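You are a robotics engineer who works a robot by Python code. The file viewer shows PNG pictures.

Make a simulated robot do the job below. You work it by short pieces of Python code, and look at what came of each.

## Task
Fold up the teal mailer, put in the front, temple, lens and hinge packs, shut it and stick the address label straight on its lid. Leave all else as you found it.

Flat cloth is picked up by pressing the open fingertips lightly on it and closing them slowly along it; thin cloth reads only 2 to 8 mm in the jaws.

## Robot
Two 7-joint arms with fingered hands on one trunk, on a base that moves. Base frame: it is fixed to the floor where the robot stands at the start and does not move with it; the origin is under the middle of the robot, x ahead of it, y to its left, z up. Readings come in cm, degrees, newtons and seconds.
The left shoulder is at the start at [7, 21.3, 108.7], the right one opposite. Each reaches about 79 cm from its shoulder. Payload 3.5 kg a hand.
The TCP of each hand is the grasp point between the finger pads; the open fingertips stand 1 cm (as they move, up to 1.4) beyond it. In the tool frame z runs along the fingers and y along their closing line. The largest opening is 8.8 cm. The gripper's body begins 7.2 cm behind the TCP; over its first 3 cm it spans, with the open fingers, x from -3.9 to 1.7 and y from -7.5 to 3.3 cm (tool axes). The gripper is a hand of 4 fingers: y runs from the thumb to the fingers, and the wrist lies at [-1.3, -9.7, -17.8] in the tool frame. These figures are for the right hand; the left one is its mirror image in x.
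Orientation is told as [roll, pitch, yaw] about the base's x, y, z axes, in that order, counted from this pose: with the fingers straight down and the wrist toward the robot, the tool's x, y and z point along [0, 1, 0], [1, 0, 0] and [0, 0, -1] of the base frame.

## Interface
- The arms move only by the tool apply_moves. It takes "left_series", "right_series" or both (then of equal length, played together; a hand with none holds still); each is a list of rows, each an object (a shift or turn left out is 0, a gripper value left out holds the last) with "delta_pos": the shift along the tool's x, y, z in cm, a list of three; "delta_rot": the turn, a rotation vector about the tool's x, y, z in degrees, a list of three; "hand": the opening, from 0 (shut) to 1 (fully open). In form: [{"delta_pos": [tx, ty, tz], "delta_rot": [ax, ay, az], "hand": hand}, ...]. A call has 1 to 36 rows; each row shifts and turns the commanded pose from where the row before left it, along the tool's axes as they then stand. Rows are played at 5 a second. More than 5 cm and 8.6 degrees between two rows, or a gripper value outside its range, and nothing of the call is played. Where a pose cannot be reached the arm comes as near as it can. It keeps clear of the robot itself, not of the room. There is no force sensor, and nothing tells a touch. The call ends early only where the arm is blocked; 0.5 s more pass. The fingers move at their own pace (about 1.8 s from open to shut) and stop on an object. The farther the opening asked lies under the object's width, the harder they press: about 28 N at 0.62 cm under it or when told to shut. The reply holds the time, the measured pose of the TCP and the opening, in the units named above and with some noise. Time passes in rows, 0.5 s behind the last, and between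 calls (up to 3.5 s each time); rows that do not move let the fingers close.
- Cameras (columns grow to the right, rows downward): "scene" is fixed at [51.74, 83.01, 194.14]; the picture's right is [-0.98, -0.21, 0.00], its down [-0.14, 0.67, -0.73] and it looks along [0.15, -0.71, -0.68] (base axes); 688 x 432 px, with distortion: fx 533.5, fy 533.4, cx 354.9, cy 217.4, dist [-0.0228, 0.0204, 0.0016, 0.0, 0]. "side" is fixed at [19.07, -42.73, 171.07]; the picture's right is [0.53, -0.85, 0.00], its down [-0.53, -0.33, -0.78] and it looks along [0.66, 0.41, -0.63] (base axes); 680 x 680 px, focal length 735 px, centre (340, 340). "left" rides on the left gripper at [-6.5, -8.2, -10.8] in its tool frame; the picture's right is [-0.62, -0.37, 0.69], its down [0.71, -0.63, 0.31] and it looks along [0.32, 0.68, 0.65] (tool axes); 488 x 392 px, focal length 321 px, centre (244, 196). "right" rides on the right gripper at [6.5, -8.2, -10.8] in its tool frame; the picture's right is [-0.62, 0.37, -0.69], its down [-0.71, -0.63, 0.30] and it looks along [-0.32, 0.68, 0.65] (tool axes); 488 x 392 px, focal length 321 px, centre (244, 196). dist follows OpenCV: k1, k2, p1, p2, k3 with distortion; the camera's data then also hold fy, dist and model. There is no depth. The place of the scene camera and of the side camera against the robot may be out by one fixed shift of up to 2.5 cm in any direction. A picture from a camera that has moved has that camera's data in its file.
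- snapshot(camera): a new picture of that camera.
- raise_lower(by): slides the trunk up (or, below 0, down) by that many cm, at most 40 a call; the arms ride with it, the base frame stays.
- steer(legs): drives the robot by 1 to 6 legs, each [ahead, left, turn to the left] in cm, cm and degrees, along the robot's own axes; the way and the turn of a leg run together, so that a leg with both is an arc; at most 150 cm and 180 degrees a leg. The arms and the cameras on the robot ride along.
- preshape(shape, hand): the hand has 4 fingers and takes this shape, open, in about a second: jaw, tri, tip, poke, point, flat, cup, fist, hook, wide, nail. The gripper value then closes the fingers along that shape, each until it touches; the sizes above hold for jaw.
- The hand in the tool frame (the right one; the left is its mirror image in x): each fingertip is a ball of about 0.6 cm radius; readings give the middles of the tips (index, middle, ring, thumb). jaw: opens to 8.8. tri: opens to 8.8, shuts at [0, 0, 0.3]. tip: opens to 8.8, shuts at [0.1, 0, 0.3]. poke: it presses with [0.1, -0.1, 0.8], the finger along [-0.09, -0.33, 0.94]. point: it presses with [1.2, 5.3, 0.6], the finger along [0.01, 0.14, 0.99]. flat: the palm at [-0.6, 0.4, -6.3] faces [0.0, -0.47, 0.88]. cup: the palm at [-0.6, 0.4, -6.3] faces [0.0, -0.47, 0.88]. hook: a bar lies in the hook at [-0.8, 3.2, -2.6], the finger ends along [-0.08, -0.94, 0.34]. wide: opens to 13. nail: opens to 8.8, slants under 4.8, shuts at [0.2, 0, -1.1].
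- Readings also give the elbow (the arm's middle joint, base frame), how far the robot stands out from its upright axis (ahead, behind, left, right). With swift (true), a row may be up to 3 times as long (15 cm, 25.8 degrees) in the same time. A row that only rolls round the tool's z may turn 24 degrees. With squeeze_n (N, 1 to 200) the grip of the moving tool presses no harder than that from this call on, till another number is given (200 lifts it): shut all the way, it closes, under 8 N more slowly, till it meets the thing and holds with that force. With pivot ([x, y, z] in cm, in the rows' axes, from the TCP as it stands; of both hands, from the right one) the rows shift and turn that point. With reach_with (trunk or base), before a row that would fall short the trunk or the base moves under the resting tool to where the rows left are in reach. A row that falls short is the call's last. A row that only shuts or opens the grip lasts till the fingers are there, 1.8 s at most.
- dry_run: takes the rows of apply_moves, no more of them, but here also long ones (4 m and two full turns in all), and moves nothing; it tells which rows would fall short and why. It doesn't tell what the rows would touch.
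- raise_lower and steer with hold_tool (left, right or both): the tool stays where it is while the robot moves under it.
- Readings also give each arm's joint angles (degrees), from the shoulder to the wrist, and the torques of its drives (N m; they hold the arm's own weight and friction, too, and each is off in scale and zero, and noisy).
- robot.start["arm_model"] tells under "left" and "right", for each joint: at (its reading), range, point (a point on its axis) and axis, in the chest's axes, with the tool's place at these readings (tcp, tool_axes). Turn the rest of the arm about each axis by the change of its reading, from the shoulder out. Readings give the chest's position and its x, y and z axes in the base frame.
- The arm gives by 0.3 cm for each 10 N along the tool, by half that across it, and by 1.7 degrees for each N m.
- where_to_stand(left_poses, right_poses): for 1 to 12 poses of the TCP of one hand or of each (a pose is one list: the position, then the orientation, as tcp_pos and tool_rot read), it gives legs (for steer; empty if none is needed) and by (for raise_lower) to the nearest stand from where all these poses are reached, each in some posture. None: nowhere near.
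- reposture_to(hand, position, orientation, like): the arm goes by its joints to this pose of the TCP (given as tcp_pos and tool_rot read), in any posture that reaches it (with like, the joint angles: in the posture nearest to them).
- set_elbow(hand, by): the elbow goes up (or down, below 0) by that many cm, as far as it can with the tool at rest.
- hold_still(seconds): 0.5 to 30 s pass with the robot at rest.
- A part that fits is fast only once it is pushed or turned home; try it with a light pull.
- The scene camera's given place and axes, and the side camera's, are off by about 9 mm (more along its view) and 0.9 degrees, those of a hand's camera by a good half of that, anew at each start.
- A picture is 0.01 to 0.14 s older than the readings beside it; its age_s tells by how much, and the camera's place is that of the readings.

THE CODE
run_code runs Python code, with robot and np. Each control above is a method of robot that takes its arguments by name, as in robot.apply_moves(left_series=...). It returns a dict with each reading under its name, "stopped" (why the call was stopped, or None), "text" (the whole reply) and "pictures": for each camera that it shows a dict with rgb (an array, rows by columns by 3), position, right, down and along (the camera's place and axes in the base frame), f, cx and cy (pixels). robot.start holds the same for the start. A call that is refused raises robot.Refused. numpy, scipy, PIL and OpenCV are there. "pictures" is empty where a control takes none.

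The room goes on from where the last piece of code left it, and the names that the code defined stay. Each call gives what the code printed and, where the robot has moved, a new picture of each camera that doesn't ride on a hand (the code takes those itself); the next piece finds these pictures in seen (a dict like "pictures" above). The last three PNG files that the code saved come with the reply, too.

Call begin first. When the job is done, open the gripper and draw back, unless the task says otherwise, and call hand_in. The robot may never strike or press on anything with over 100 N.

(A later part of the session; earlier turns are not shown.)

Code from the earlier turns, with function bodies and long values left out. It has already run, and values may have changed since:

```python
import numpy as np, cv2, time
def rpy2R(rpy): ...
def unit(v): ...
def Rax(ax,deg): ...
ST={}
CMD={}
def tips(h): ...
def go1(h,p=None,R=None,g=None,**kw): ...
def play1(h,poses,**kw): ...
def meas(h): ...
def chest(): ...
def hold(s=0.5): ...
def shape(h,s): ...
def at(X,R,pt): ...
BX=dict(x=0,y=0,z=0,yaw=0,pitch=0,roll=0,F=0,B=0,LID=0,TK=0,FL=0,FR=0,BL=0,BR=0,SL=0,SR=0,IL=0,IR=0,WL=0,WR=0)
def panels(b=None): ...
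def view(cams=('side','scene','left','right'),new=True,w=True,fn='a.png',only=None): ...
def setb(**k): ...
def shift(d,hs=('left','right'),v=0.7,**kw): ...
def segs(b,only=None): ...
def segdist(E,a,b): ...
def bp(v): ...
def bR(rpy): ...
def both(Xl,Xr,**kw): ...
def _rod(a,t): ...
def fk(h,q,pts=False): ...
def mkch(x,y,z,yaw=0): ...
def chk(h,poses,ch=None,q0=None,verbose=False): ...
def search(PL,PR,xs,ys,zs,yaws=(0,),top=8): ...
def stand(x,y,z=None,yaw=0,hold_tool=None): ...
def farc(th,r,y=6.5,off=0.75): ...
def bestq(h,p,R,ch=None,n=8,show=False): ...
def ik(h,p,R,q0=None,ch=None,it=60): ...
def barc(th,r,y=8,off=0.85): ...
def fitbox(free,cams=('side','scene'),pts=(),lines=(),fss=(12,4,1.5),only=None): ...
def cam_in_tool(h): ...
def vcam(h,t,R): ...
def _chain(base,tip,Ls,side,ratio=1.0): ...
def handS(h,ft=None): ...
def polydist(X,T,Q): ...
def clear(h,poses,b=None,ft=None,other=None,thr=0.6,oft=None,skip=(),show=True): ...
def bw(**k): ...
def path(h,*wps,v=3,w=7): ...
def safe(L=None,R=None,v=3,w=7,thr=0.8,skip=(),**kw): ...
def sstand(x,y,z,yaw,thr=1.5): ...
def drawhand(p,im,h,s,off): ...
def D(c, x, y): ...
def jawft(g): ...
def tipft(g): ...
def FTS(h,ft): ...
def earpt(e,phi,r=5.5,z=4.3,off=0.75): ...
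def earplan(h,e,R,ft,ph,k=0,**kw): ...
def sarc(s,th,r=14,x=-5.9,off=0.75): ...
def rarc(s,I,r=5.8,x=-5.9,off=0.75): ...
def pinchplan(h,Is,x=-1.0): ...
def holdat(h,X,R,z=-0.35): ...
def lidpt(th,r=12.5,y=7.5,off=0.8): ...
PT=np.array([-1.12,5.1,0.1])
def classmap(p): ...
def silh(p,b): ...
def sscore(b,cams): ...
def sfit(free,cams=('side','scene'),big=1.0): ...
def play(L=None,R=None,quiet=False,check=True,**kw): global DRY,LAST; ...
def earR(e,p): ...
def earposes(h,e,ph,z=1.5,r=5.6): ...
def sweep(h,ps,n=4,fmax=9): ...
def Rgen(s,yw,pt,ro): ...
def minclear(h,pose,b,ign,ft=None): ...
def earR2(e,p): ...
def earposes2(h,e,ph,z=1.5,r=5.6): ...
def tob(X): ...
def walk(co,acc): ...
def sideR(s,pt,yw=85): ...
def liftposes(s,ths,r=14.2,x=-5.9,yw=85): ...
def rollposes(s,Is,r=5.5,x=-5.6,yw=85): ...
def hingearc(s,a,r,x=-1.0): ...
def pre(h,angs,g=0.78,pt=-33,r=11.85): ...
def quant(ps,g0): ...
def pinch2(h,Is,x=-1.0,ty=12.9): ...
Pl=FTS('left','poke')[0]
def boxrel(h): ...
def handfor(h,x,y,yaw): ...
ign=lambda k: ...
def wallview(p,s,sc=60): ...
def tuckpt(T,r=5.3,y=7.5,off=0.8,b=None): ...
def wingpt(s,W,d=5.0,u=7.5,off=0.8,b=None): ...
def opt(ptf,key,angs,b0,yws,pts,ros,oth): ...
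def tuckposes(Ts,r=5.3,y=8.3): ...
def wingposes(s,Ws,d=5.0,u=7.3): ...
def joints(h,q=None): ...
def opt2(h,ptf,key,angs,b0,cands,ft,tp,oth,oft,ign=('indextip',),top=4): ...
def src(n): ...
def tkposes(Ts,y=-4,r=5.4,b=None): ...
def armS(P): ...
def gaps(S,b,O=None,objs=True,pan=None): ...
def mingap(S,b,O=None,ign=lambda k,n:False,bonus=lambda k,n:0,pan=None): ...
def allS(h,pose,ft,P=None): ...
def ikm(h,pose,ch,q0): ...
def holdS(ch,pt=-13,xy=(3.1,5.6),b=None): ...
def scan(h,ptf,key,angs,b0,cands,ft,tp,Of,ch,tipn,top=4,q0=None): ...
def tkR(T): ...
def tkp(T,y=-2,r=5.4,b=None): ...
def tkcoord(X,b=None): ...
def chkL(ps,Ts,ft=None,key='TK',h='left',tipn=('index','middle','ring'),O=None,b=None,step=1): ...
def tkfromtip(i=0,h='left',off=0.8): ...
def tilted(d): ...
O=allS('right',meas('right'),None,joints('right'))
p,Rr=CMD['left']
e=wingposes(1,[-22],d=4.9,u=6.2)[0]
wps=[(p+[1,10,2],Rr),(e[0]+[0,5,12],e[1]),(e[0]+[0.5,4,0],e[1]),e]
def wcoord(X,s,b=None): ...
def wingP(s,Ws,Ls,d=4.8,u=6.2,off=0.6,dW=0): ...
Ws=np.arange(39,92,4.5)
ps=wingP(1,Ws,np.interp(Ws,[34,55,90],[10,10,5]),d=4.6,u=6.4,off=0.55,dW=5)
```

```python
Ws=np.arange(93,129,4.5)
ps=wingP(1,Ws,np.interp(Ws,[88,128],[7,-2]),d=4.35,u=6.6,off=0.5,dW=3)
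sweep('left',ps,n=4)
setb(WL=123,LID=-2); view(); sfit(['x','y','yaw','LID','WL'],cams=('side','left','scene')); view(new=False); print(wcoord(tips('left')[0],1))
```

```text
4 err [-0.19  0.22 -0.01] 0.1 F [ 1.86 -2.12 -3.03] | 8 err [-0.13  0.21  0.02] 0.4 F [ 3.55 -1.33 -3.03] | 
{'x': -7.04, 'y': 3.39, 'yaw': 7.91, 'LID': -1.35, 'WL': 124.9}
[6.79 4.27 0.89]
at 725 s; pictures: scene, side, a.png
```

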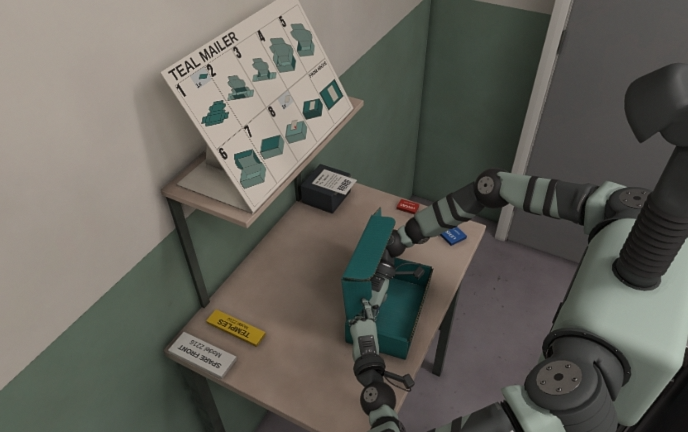

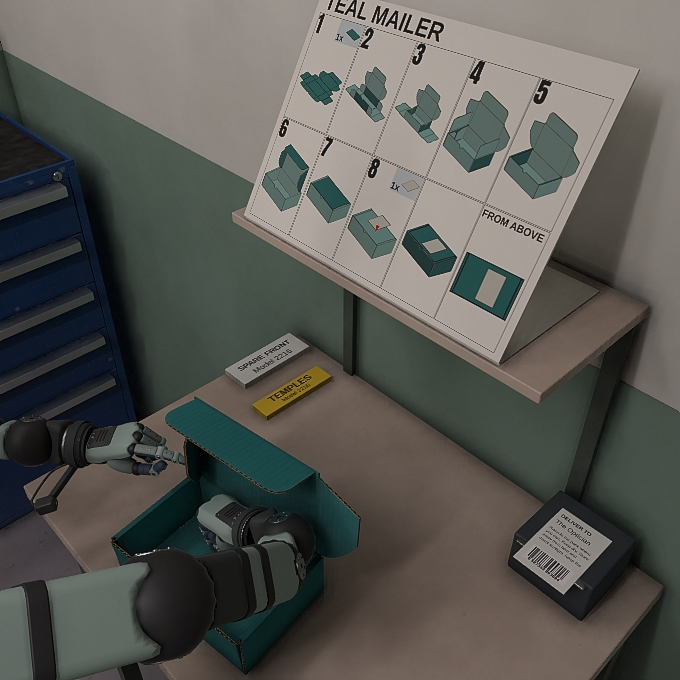

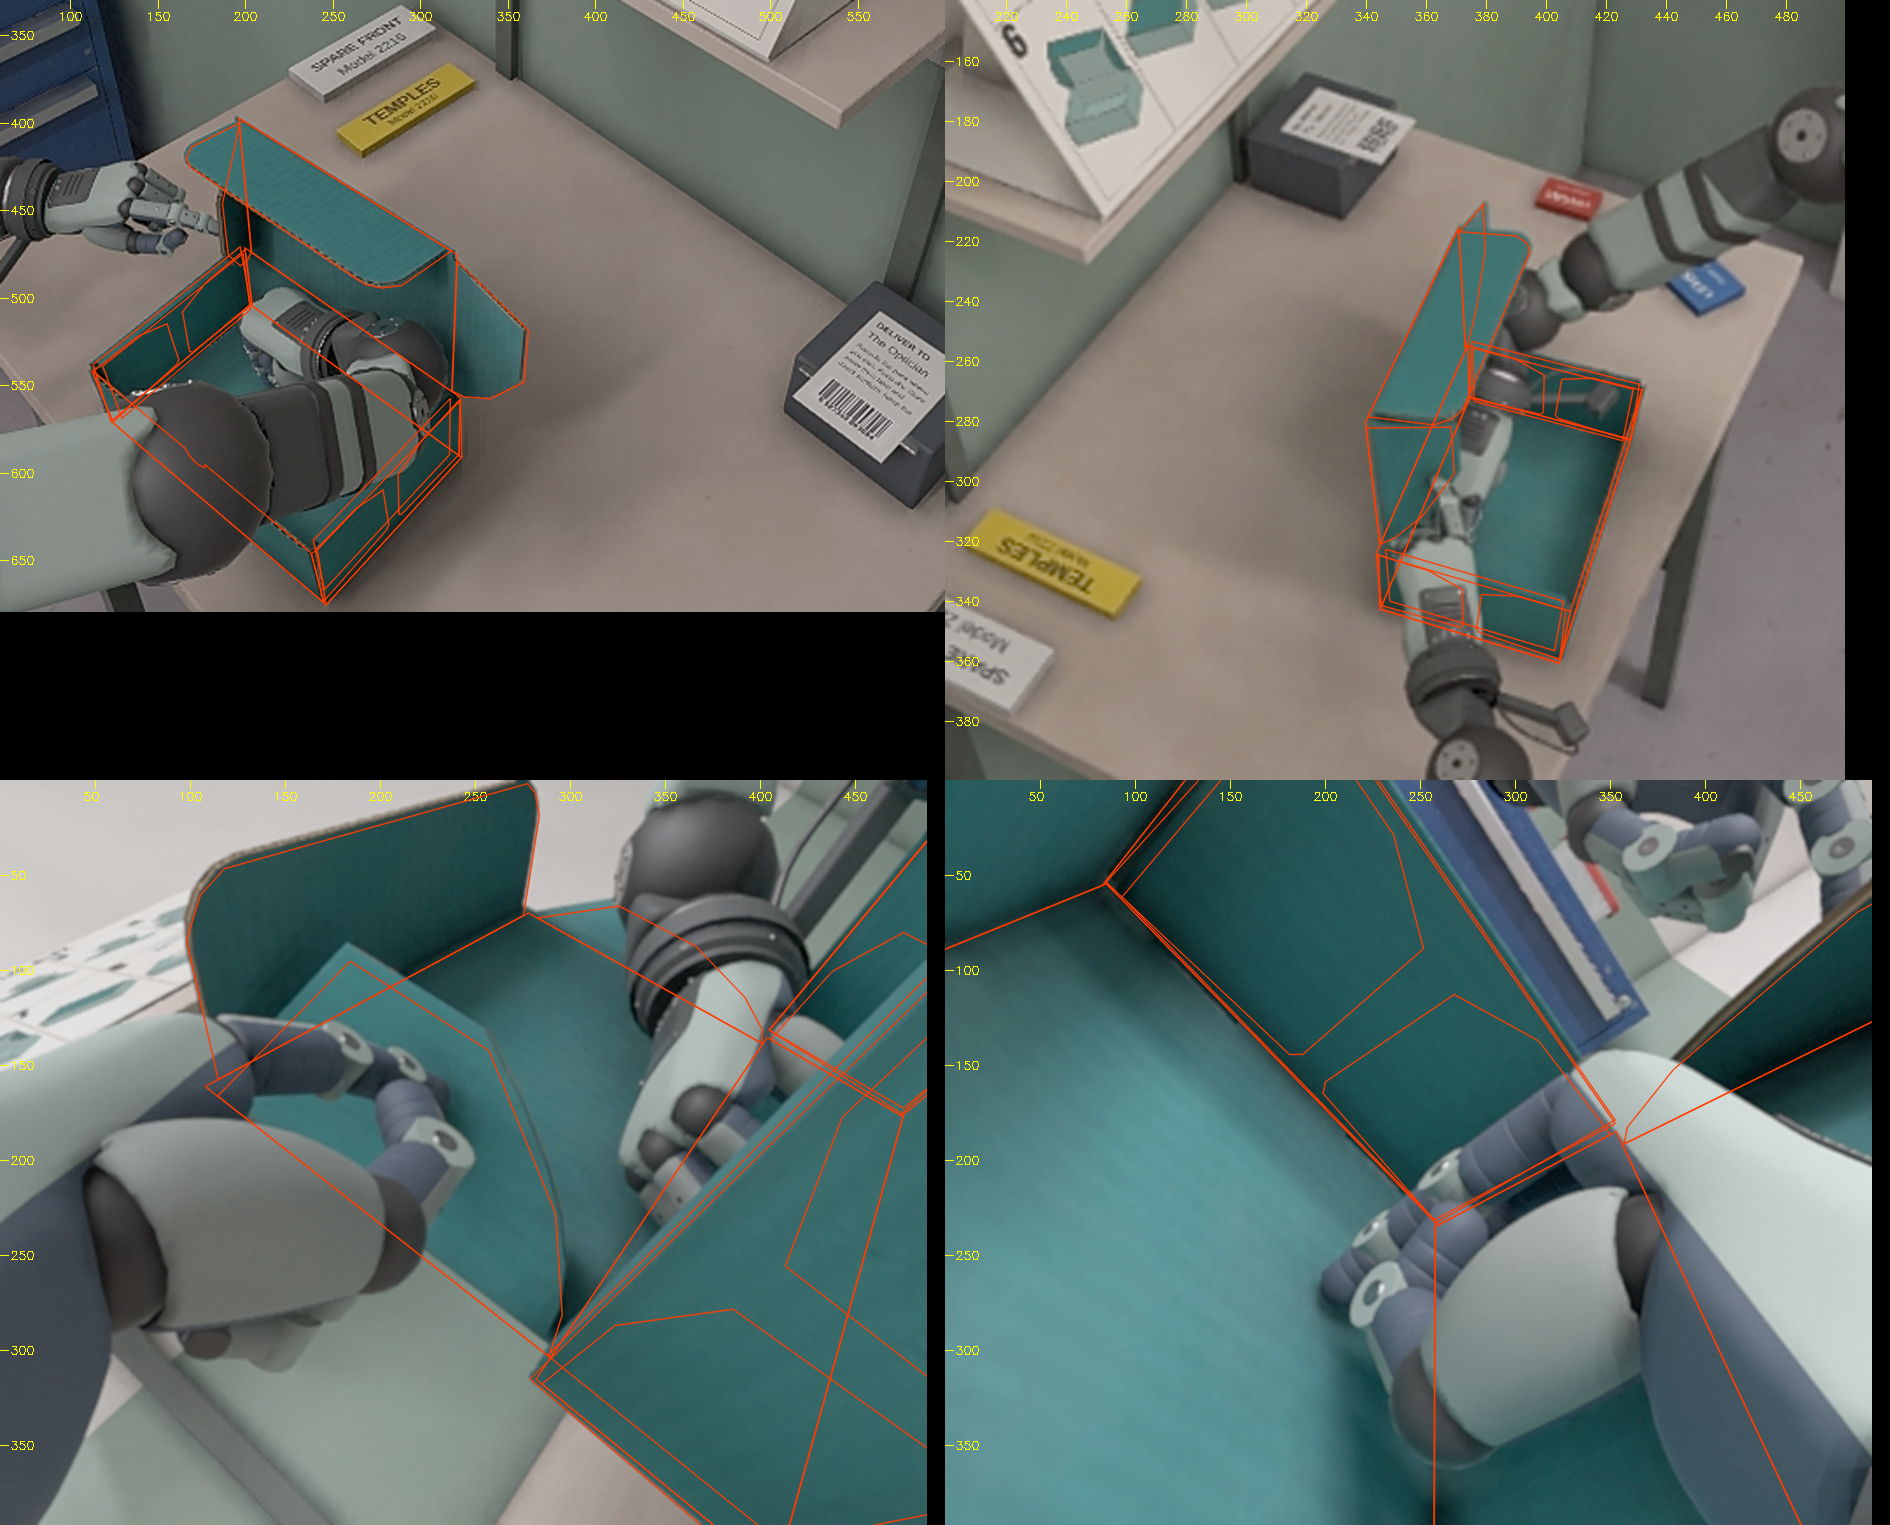

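```python
Ws=np.arange(120,55,-8.)
ps=wingP(1,Ws,np.interp(Ws,[88,128],[2,-1]),d=4.4,u=6.6,off=0.65,dW=10)
play(L=ps)
p,Rr=CMD['left']; go1('left',p+[0,2,0],Rr,v=2)
setb(WL=84,LID=1); view(); sfit(['x','y','yaw','LID','WL','TK'],cams=('side','left','scene')); view(new=False)
```

```text
L pos [-4.91 21.18  9.66] rpy [ -9.9 -48.9 -68. ] err [-0.2   0.04 -0.18] 0.5deg w 8.06 q [ 67.  49.  61.  81. -37. -37. -97.]
L pos [-4.9  22.96  9.86] rpy [ -9.6 -49.1 -67.9] err [-0.19 -0.18  0.02] 0.3deg w 8.06 q [ 66.  51.  61.  80. -38. -40. -96.]
{'x': -7.04, 'y': 3.39, 'yaw': 7.91, 'LID': 2.25, 'WL': 82.1, 'TK': 78.75}
at 729 s; pictures: scene, side, a.png
```

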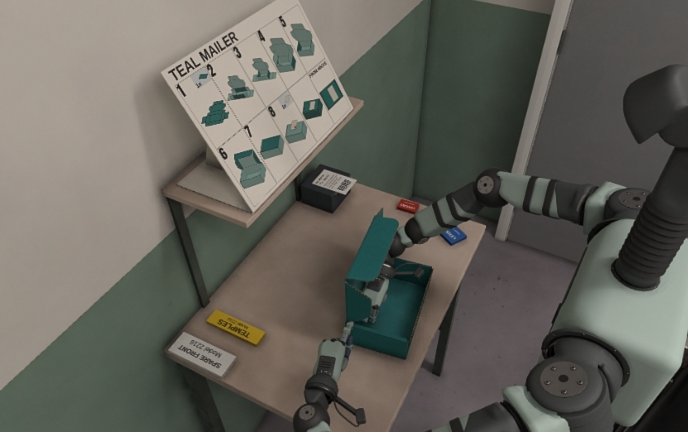

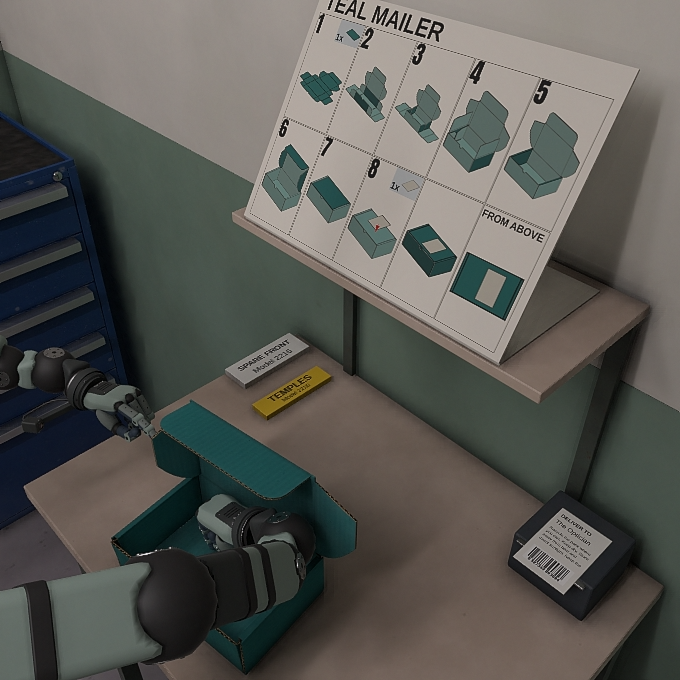

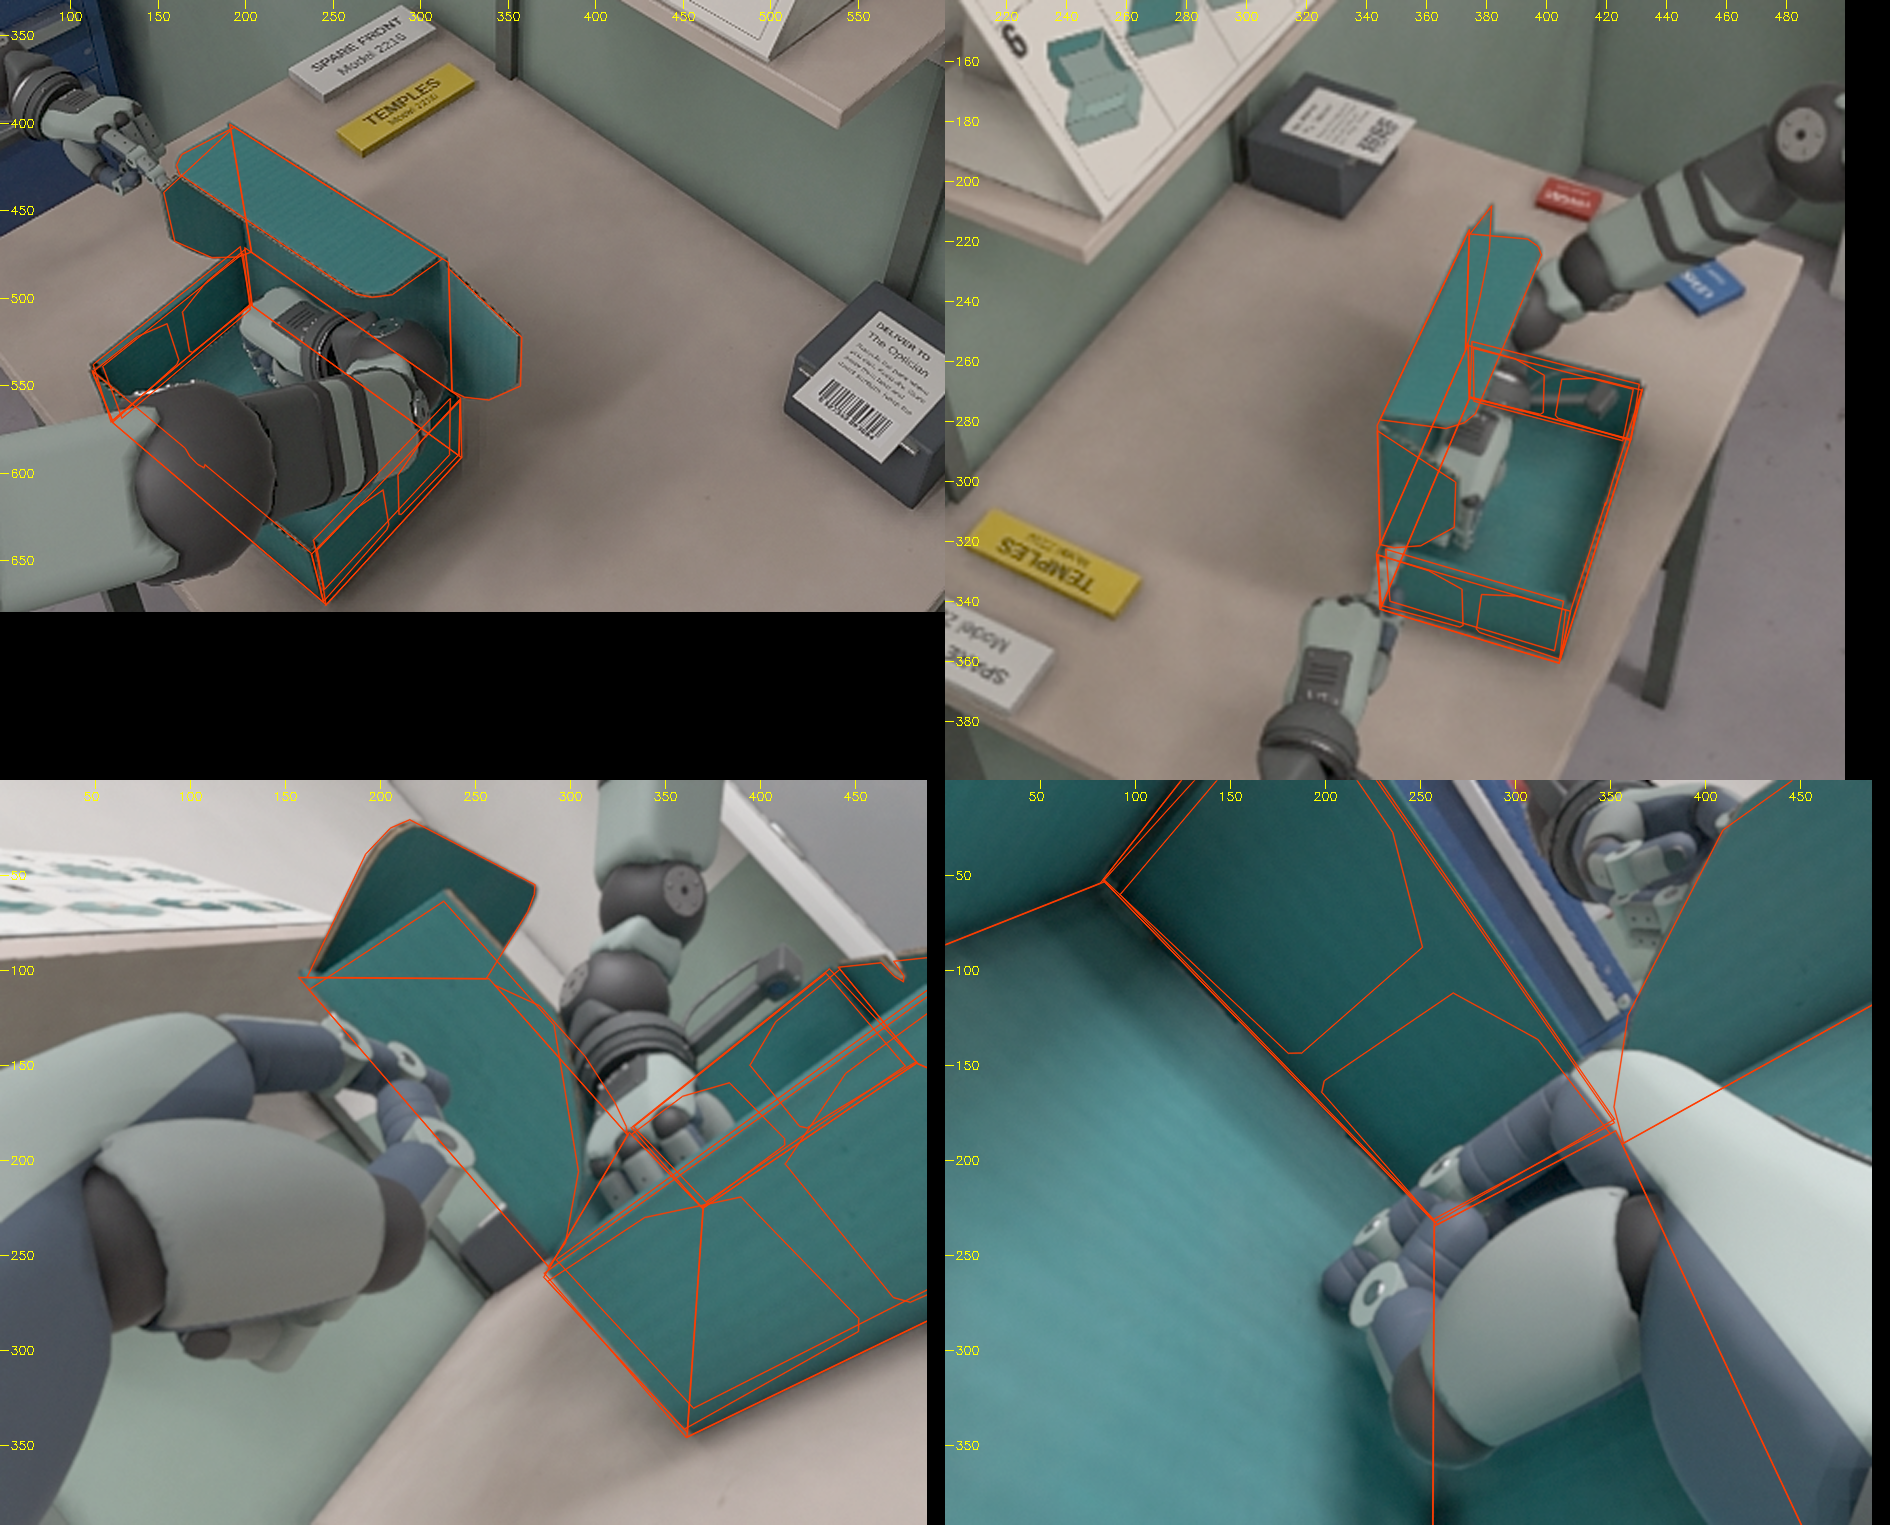

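```python
Ws=np.r_[np.arange(62,125,8.),125,129,132,133.5]
ps=wingP(1,Ws,np.interp(Ws,[88,133],[2,-3]),d=4.35,u=6.6,off=0.5,dW=3)
p,Rr=CMD['left']; go1('left',ps[0][0],ps[0][1],v=1.5,quiet=True)
play(L=ps[1:]); hold(1.0)
setb(WL=129,LID=-2); view(); sfit(['LID','WL'],cams=('side','left','scene')); print(wcoord(tips('left')[0],1))
Ws=np.arange(124,55,-8.)
ps=wingP(1,Ws,np.interp(Ws,[88,128],[2,-1]),d=4.4,u=6.6,off=0.65,dW=10)
play(L=ps)
p,Rr=CMD['left']; go1('left',p+[0,2,0],Rr,v=2)
setb(WL=86,LID=1); view(); sfit(['x','y','yaw','LID','WL','TK'],cams=('side','left','scene')); view(new=False)
```

```text
L pos [-4.31 15.57 10.08] rpy [ 14.8 -55.1 -58.9] err [-0.17  0.11  0.02] 0.3deg w 0.0 q [  56.   43.   63.   98.  -54.    3. -129.]
{'LID': -3.7, 'WL': 140.25}
[6.84 4.49 1.38]
L pos [-5.04 20.98  9.92] rpy [ -7.8 -49.2 -68. ] err [-0.15  0.09  0.06] 0.4deg w 0.0 q [ 68.  49.  59.  83. -38. -34. -99.]
L pos [-4.9  23.07  9.89] rpy [ -7.6 -49.2 -67.8] err [-0.01  0.17  0.03] 0.4deg w 0.0 q [ 67.  51.  59.  82. -39. -37. -98.]
{'x': -7.04, 'y': 3.39, 'yaw': 8.29, 'LID': 0.35, 'WL': 96.7, 'TK': 80.2}
at 736 s; pictures: scene, side, a.png
```

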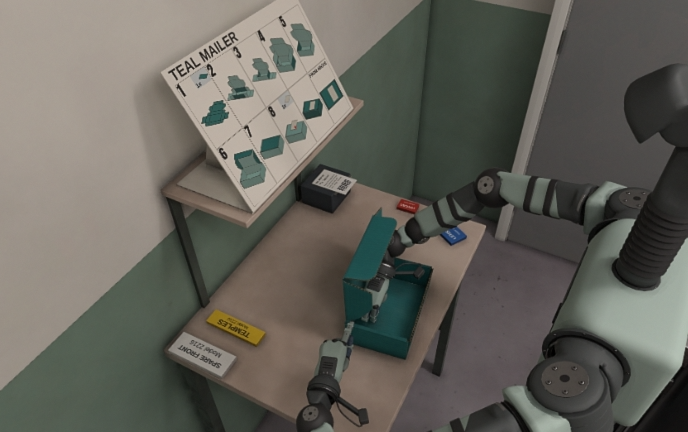

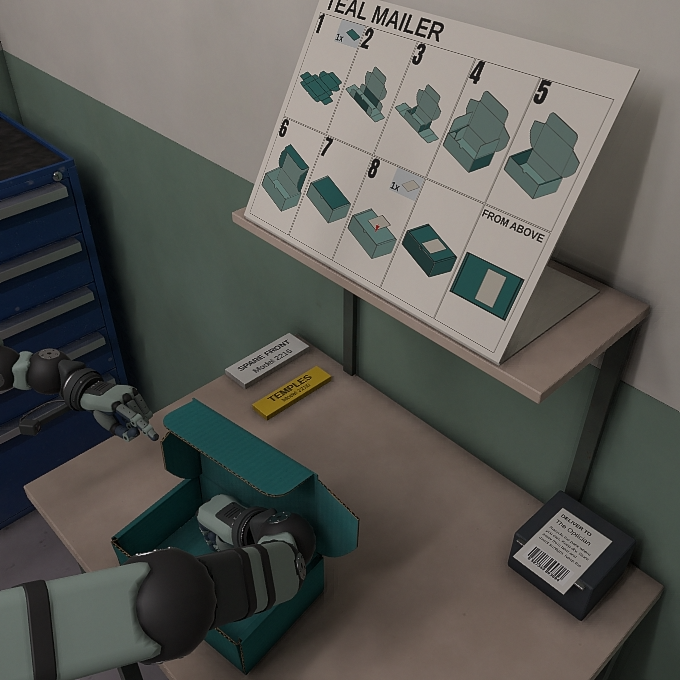

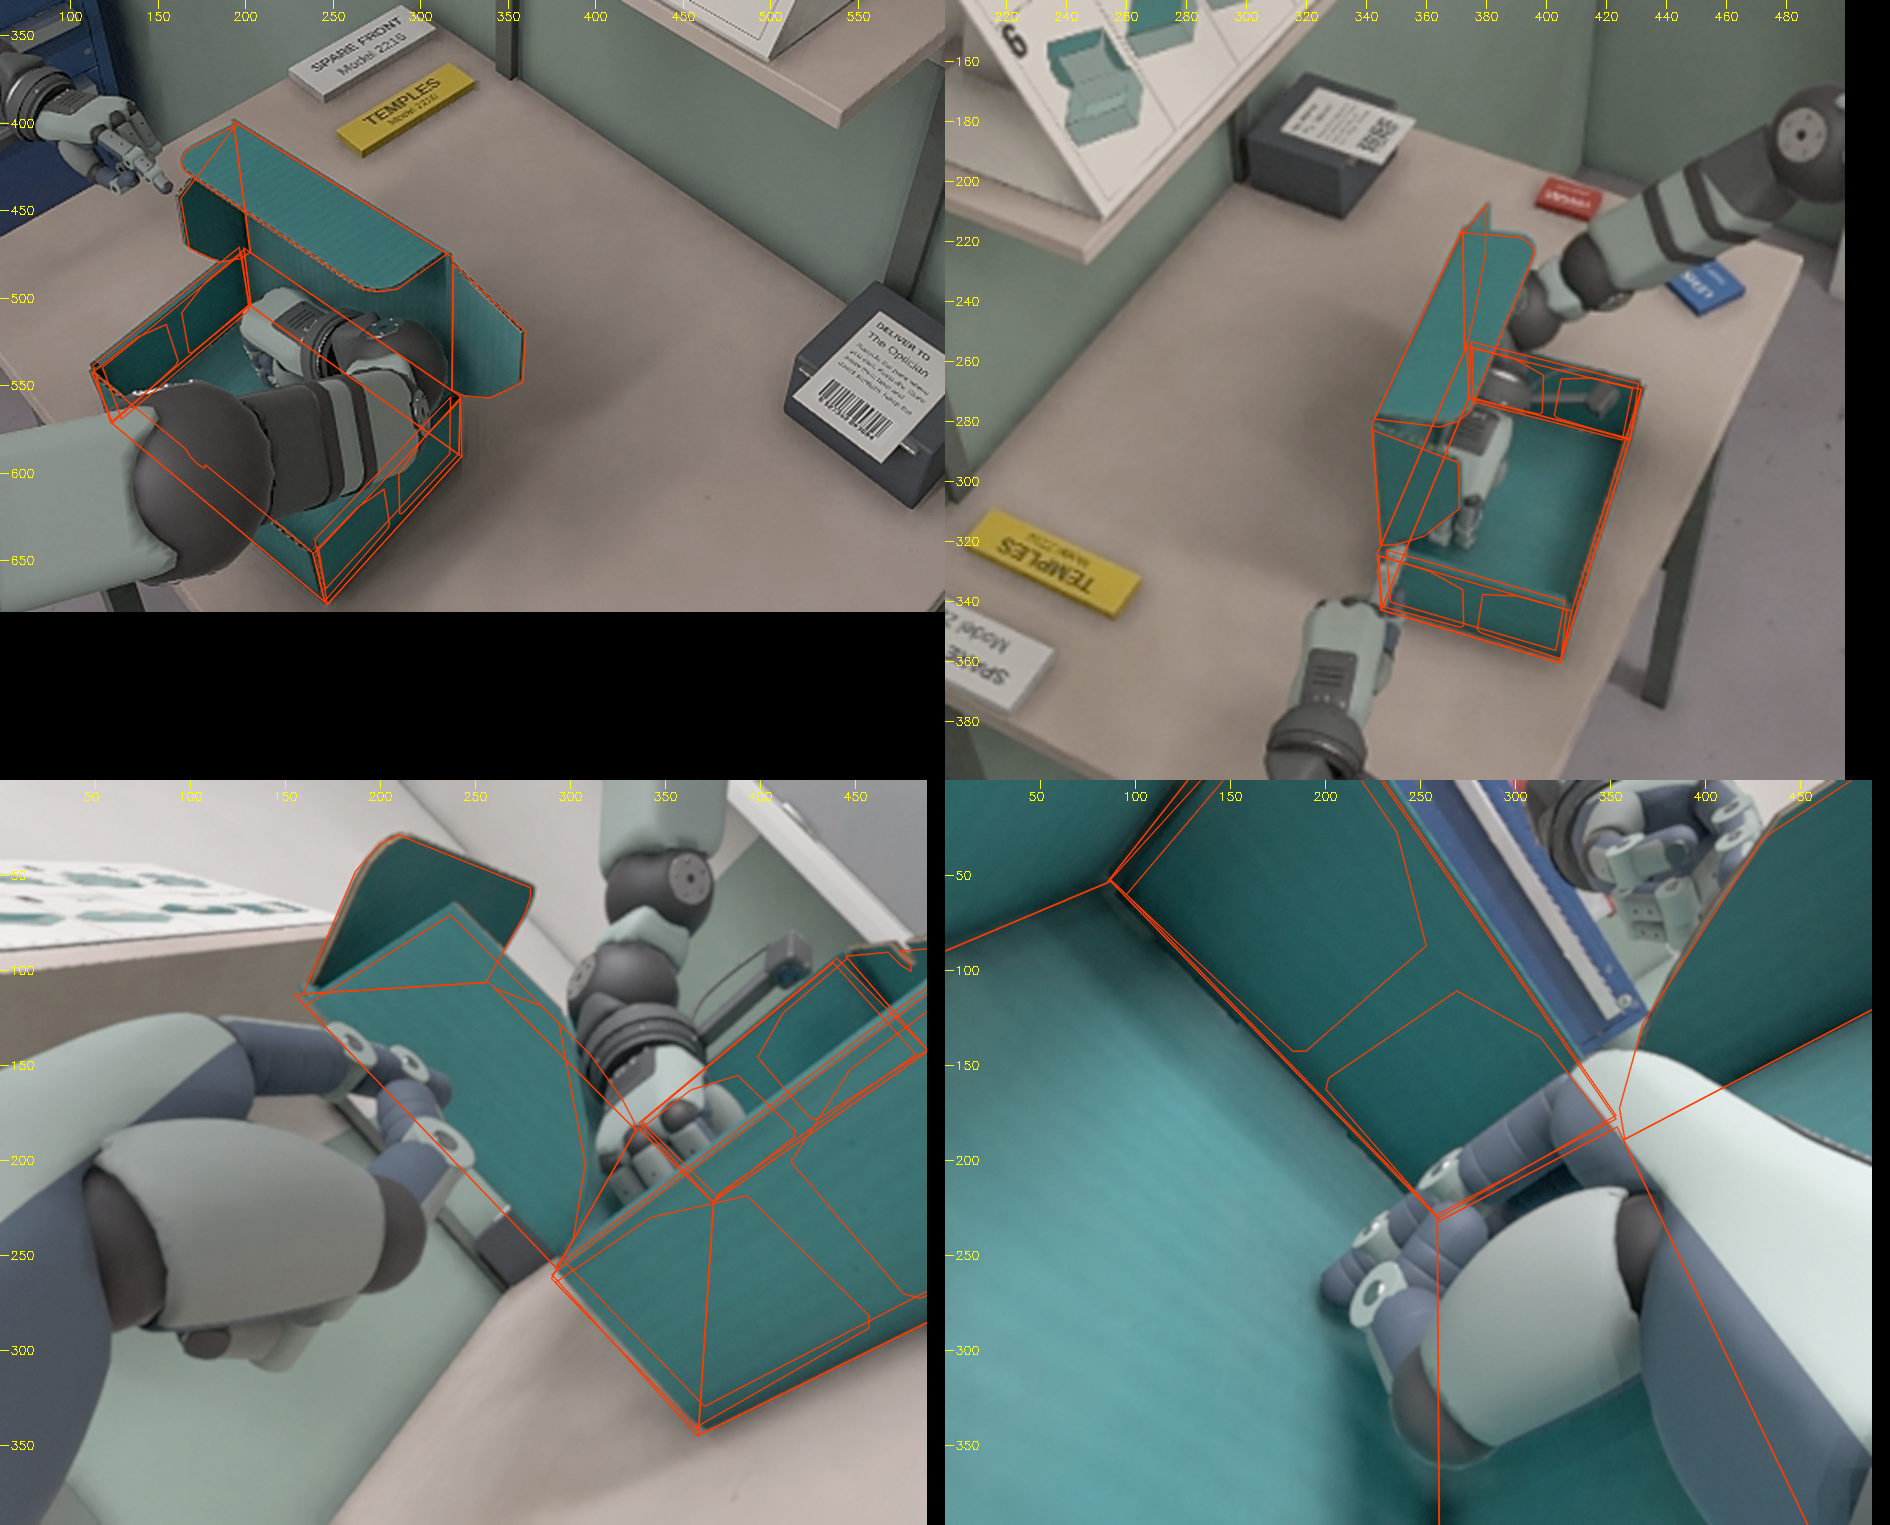

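```python
setb(yaw=8.1,x=-7.05,y=3.4,LID=0.5,WL=96,TK=80)
states=[dict(BX),dict(BX,LID=16,WR=35),dict(BX,LID=8,WR=90),dict(BX,LID=-2,WR=135)]
pans=[panels(b) for b in states]
res=[]
for x in (0,1.5,3):
 for y in (-3,-4.5,-6):
  for yw in (45,55,65,75):
   for pt in (-13,-16,-19):
    Rq=Rgen(1,yw,pt,0); pz=(at(bp([x,y,0.5]),Rq,Pl),Rq); S=allS('left',pz,'poke')
    g=min([mingap(S,b,None,ign=lambda k,n:k in('base','table'),pan=pn) for b,pn in zip(states,pans)],key=lambda t:t[0])
    res.append((g[0],x,y,yw,pt,g[1]))
res.sort(key=lambda t:-t[0])
for r_ in res[:25]: print(r_)
```

```text
(2.41, 1.5, -4.5, 45, -13, ('F', 'cam'))
(2.41, 1.5, -6, 45, -13, ('F', 'cam'))
(2.26, 1.5, -3, 45, -13, ('WL', 'wrist'))
(2.22, 0, -6, 55, -13, ('TK', 'wrist'))
(2.0, 1.5, -3, 45, -16, ('F', 'flange'))
(2.0, 1.5, -4.5, 45, -16, ('F', 'flange'))
(2.0, 1.5, -6, 45, -16, ('F', 'flange'))
(1.99, 0, -4.5, 55, -16, ('F', 'flange'))
(1.99, 0, -6, 55, -16, ('F', 'flange'))
(1.94, 0, -3, 55, -16, ('WL', 'wrist'))
(1.88, 0, -4.5, 55, -13, ('WL', 'wrist'))
(1.85, 0, -3, 45, -13, ('F', 'flange'))
(1.85, 0, -4.5, 45, -13, ('F', 'flange'))
(1.85, 0, -6, 45, -13, ('F', 'flange'))
(1.58, 1.5, -6, 55, -16, ('WL', 'wrist'))
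(1.52, 1.5, -6, 55, -19, ('F', 'cam'))
(1.42, 0, -3, 55, -13, ('WL', 'wrist'))
(1.38, 1.5, -6, 55, -13, ('TK', 'wrist'))
(1.37, 0, -3, 55, -19, ('F', 'flange'))
(1.37, 0, -4.5, 55, -19, ('F', 'flange'))
(1.37, 0, -6, 55, -19, ('F', 'flange'))
(1.34, 1.5, -3, 45, -19, ('F', 'flange'))
(1.34, 1.5, -4.5, 45, -19, ('F', 'flange'))
(1.34, 1.5, -6, 45, -19, ('F', 'flange'))
(1.23, 1.5, -4.5, 55, -19, ('WL', 'wrist'))
at 736 s; pictures: none, as the robot has not moved
```

```python
HL=Rgen(1,50,-14,0)
PLh=[(at(bp([1.5,-5.5,z]),HL,Pl),HL) for z in (0.3,)]+[(at(bp([-3,-3,11]),HL,Pl),HL)]
Ws=[-22,0,45,90,130]
PRw=wingP(-1,Ws,[0,0,14,6,-2])
search(PLh,PRw,[-60,-55,-50],[-24,-17,-10,-3],[36,42],[5,15],top=10)
```

```text
[22.8, 22.8, 38.8, -50.0, -24.0, 36.0, 15.0]
[21.0, 21.0, 23.5, -50.0, -3.0, 36.0, 15.0]
[18.6, 18.6, 35.9, -50.0, -17.0, 36.0, 15.0]
[18.0, 18.0, 33.0, -50.0, -10.0, 36.0, 15.0]
[16.9, 23.4, 16.9, -50.0, -10.0, 42.0, 15.0]
[16.6, 24.0, 16.6, -50.0, -17.0, 42.0, 15.0]
[9.5, 9.6, 9.5, -50.0, -10.0, 36.0, 5.0]
[-0.6, 10.7, -0.6, -50.0, -17.0, 36.0, 5.0]
[-1.2, 28.0, -1.2, -50.0, -24.0, 42.0, 15.0]
[-1.2, 26.2, -1.2, -50.0, -3.0, 42.0, 15.0]
at 736 s; pictures: none, as the robot has not moved
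```

```python
print({k:v for k,v in ST.items() if 'stand' in k or 'out' in k or 'base' in k or 'chest' in k})
print(LAST['text'][:1500])
search(PLh,PRw,[-52,-48],[-24,-18,-12],[33,38],[15,22],top=10)
```

```text
{'stands out': [58.4, 26.5, 50.2, 34.1], 'chest position': [17.13, 26.18, 124.08], 'chest axes': [[0.9421, -0.3353, -0.0001], [0.3353, 0.9421, -0.0014], [0.0006, 0.0013, 1.0]], "left joints allow a turn about the tool's z of": [130.0, -330.0], "right joints allow a turn about the tool's z of": [100.0, -30.0], 'left hand out of reach, approached as far as the arm can': 'row 11 (row 11: joint 4 at its end (1 is at the shoulder); short by 1.3 cm and 4.0 degrees)'}
clock: 736.5
left_tcp_pos: [68.05, 21.76, 92.14]
left_tool_rot: [-7.6, -49.2, -82.5]
left_grip_width: 0.0
left_shape: point
left_fingertips: [[-1.21, 5.15, 0.02], [0.82, -0.55, -4.89], [2.13, -0.76, -5.31], [-1.49, 2.62, -2.29]]
left_joint angles: [67.4, 51.4, 59.0, 82.2, -39.4, -36.8, -97.7]
left_joint torques: [10.5, 1.31, 5.1, -1.3, -1.34, -0.3, 0.02]
left_elbow: [55.13, 58.05, 114.9]
right_tcp_pos: [64.68, 7.94, 83.01]
right_tool_rot: [-0.4, -20.5, 77.8]
right_grip_width: 0.02
right_shape: poke
right_fingertips: [[0.26, -0.89, -0.24], [-0.79, -0.33, -3.89], [-2.09, -0.58, -4.72], [0.42, -0.27, -3.54]]
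right_joint angles: [77.2, 14.3, 40.2, 53.0, -23.0, -46.0, -99.1]
right_joint torques: [5.59, 1.87, -2.99, -1.94, 3.0, 1.15, -0.45]
right_elbow: [40.84, -11.11, 115.57]
left joints allow a turn about the tool's z of: [130.0, -330.0]
trunk travel left (down, up): [-80.4, 3.6]
robot x, y, heading: [17.3, 26.4, -19.6]
stands out: [58.4, 26.5, 50.2, 34.1]
chest position: [17.13, 26.18, 124.08]
chest axes: [[0.9421, -0.3353, -0.0001], [0.3353, 0.9421, -0.0014], [0.0006, 0.0013, 1.0]]
[34.7, 34.7, 35.5, -52.0, -24.0, 38.0, 22.0]
[31.7, 31.7, 35.4, -52.0, -24.0, 33.0, 22.0]
[31.2, 31.2, 37.7, -52.0, -18.0, 38.0, 22.0]
[30.1, 30.1, 31.7, -52.0, -12.0, 38.0, 22.0]
[28.1, 28.1, 30.4, -52.0, -18.0, 33.0, 22.0]
[27.0, 27.0, 28.0, -52.0, -12.0, 33.0, 22.0]
[25.9, 25.9, 36.5, -48.0, -24.0, 38.0, 22.0]
[25.5, 25.5, 34.2, -52.0, -24.0, 33.0, 15.0]
[22.7, 22.7, 28.1, -48.0, -24.0, 33.0, 22.0]
[22.2, 22.2, 31.6, -48.0, -18.0, 38.0, 22.0]
at 736 s; pictures: none, as the robot has not moved
```

```python
def pathgap(h,ps,ft=None,b=None,ign=lambda k,n:False,step=1,O='auto',show=True):
    o='right' if h=='left' else 'left'; b=b or BX; pan=panels(b)
    if isinstance(O,str): O=allS(o,CMD[o],None,joints(o))
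    q=ST[h+'_joint angles']; worst=(9,None,0); mm=99; L=[]
    for k,pz in enumerate(ps):
        q,m,P=ikm(h,pz[:2],chest(),q); mm=min(mm,m)
        if k%step and k!=len(ps)-1: continue
        g=mingap(allS(h,pz[:2],ft,P),b,O,ign=ign,pan=pan); L.append(g)
        if g[0]<worst[0]: worst=(g[0],g[1],k)
    if show: print(h,'gap',worst,'of',len(ps),'margin',round(mm))
    return worst[0],mm,L
def smove(h,*wps,v=3,w=7,ft=None,thr=0.8,ign=lambda k,n:False,mm=3,b=None,**kw):
    ps=path(h,*wps,v=v,w=w); g,m,L=pathgap(h,ps,ft,b=b,ign=ign)
    if g<thr or m<mm:
        print([(i,x) for i,x in enumerate(L) if x[0]<thr]); raise RuntimeError('not clear, nothing moved')
    return play1(h,ps,**kw)
def bv(v): return Rax([0,0,1],BX['yaw'])@np.array(v,float)
p,Rr=CMD['right']
go1('right',p+[0,0,2.2],Rr,v=0.6)
p,Rr=CMD['right']
wps=[(p+bv([-0.3,0,1.8]),Rr),(p+bv([-5.5,-1,3]),Rr),(p+bv([-8,-3,12]),Rr)]
g,m,L=pathgap('right',path('right',*wps,v=1.5)); print(L)
```

```text
R pos [-4.86  8.49  1.7 ] rpy [  0.1 -20.   92.1] err [0.03 0.08 0.08] 0.3deg w 0.02 q [ 81.  16.  39.  59. -23. -44. -99.]
right gap (1.21, ('LID', 'palm'), 0) of 13 margin 41
[(1.21, ('LID', 'palm')), (1.39, ('LID', 'palm')), (1.6, ('TK', 'wrist')), (1.81, ('TK', 'wrist')), (2.25, ('TK', 'wrist')), (2.93, ('TK', 'wrist')), (2.52, ('TK', 'wrist')), (2.37, ('TK', 'wrist')), (2.5, ('TK', 'wrist')), (2.57, ('TK', 'flange')), (2.4, ('TK', 'flange')), (2.53, ('TK', 'flange')), (2.93, ('TK', 'flange'))]
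at 738 s; pictures: scene, side
```

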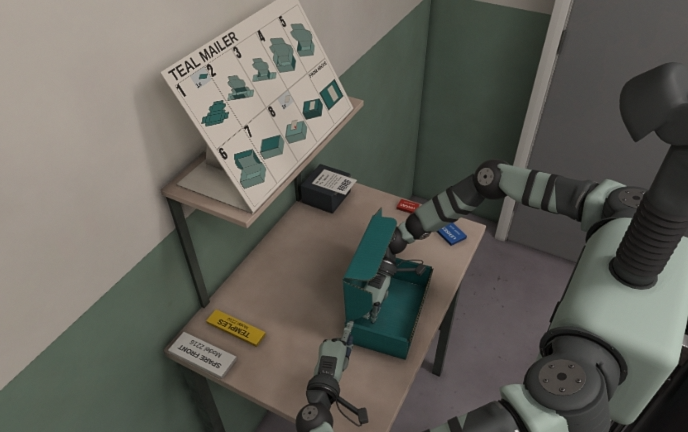

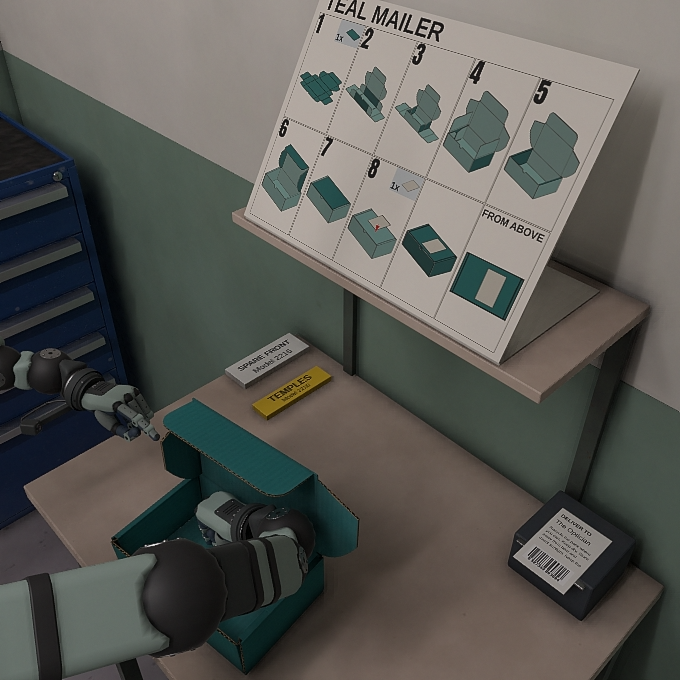

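```python
smove('right',*wps,v=1.5)
p,Rr=CMD['right']
smove('right',([-14,-8,30],rpy2R([0,-30,55])))
p,Rr=CMD['left']
smove('left',(p+[-3,3,6],Rr),([-13,22,30],rpy2R([0,-20,-45])))
sstand(-52,-20,38,20)
shape('left','poke'); shape('right','point')
view(); sfit(['x','y','yaw','LID','WL','TK'],cams=('side','scene')); view(new=False)
```

```text
right gap (1.21, ('LID', 'palm'), 0) of 13 margin 41
R pos [-12.37   4.45  13.92] rpy [  0.1 -20.   92. ] err [0.01 0.14 0.3 ] 0.4deg w 0.02 q [ 110.   32.   28.  100.  -18.  -33. -102.]
right gap (3.57, ('TK', 'palm'), 0) of 7 margin 17
R pos [-13.8   -7.91  30.47] rpy [  0.3 -30.1  55. ] err [0.2  0.09 0.47] 0.3deg w 0.02 q [167.  71.   3. 128.   2. -20. -89.]
left gap (5.58, ('WL', 'indextip'), 0) of 9 margin -7
[]
Traceback (most recent call last):
  File "code167", line 5, in <module>
    smove('left',(p+[-3,3,6],Rr),([-13,22,30],rpy2R([0,-20,-45])))
    ~~~~~^^^^^^^^^^^^^^^^^^^^^^^^^^^^^^^^^^^^^^^^^^^^^^^^^^^^^^^^^
  File "code166", line 15, in smove
    print([(i,x) for i,x in enumerate(L) if x[0]<thr]); raise RuntimeError('not clear, nothing moved')
                                                        ^^^^^^^^^^^^^^^^^^^^^^^^^^^^^^^^^^^^^^^^^^^^^^
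RuntimeError: not clear, nothing moved
at 744 s; pictures: scene, side
```

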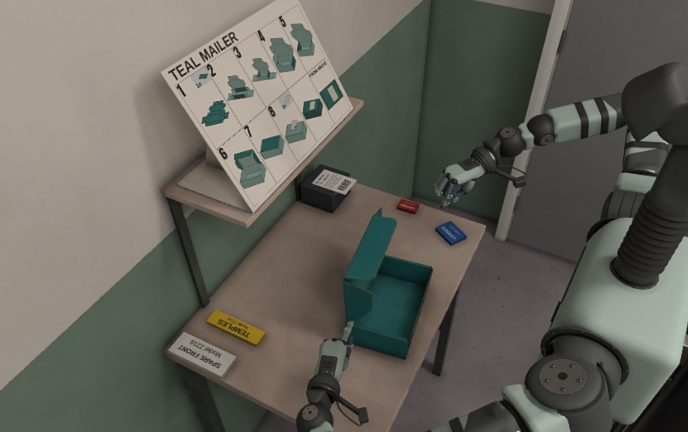

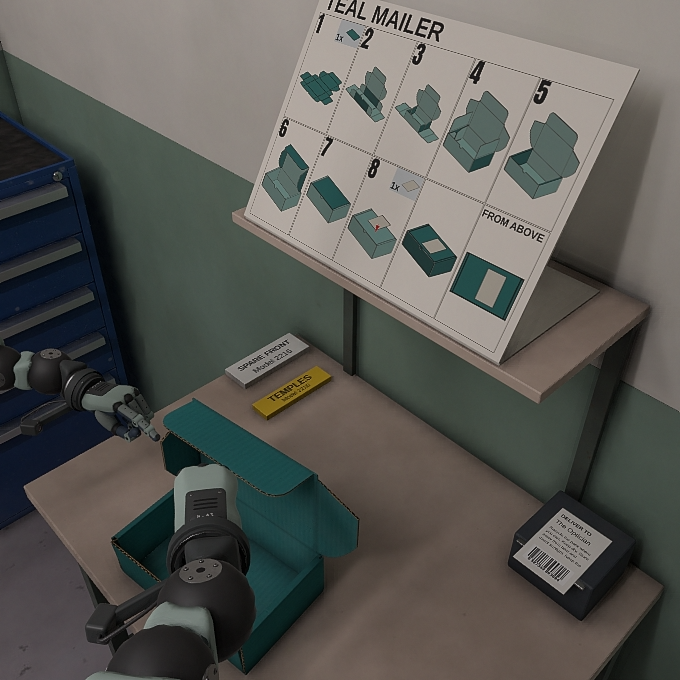

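```python
p,Rr=CMD['left']
smove('left',(p+[-1,3,6],Rr),([-5,24,33],rpy2R([0,-35,-55])))
sstand(-52,-20,38,20)
shape('left','poke'); shape('right','point')
view(); sfit(['x','y','yaw','LID','WL','TK'],cams=('side','scene')); view(new=False)
```

```text
left gap (5.42, ('WL', 'indextip'), 0) of 9 margin 20
L pos [-5.23 23.87 32.89] rpy [  0.2 -35.2 -55.1] err [-0.23 -0.13 -0.11] 0.3deg w 0.0 q [118.  74.  62. 126.  13.  -1. -84.]
chest [-51.73 -19.7   38.27]
L pos [-11.38  10.86  29.39] rpy [  0.3 -35.2 -29.1] err [0. 0. 0.] 0.0deg w 0.0 q [118.  74.  63. 126.  13.  -1. -85.]
R pos [ -5.11 -21.33  26.84] rpy [  0.3 -30.   81.3] err [0. 0. 0.] 0.0deg w 0.02 q [167.  71.   3. 128.   2. -20. -90.]
{'x': -7.05, 'y': 3.4, 'yaw': 8.32, 'LID': 0.35, 'WL': 96.95, 'TK': 79.6}
at 755 s; pictures: scene, side, a.png
```

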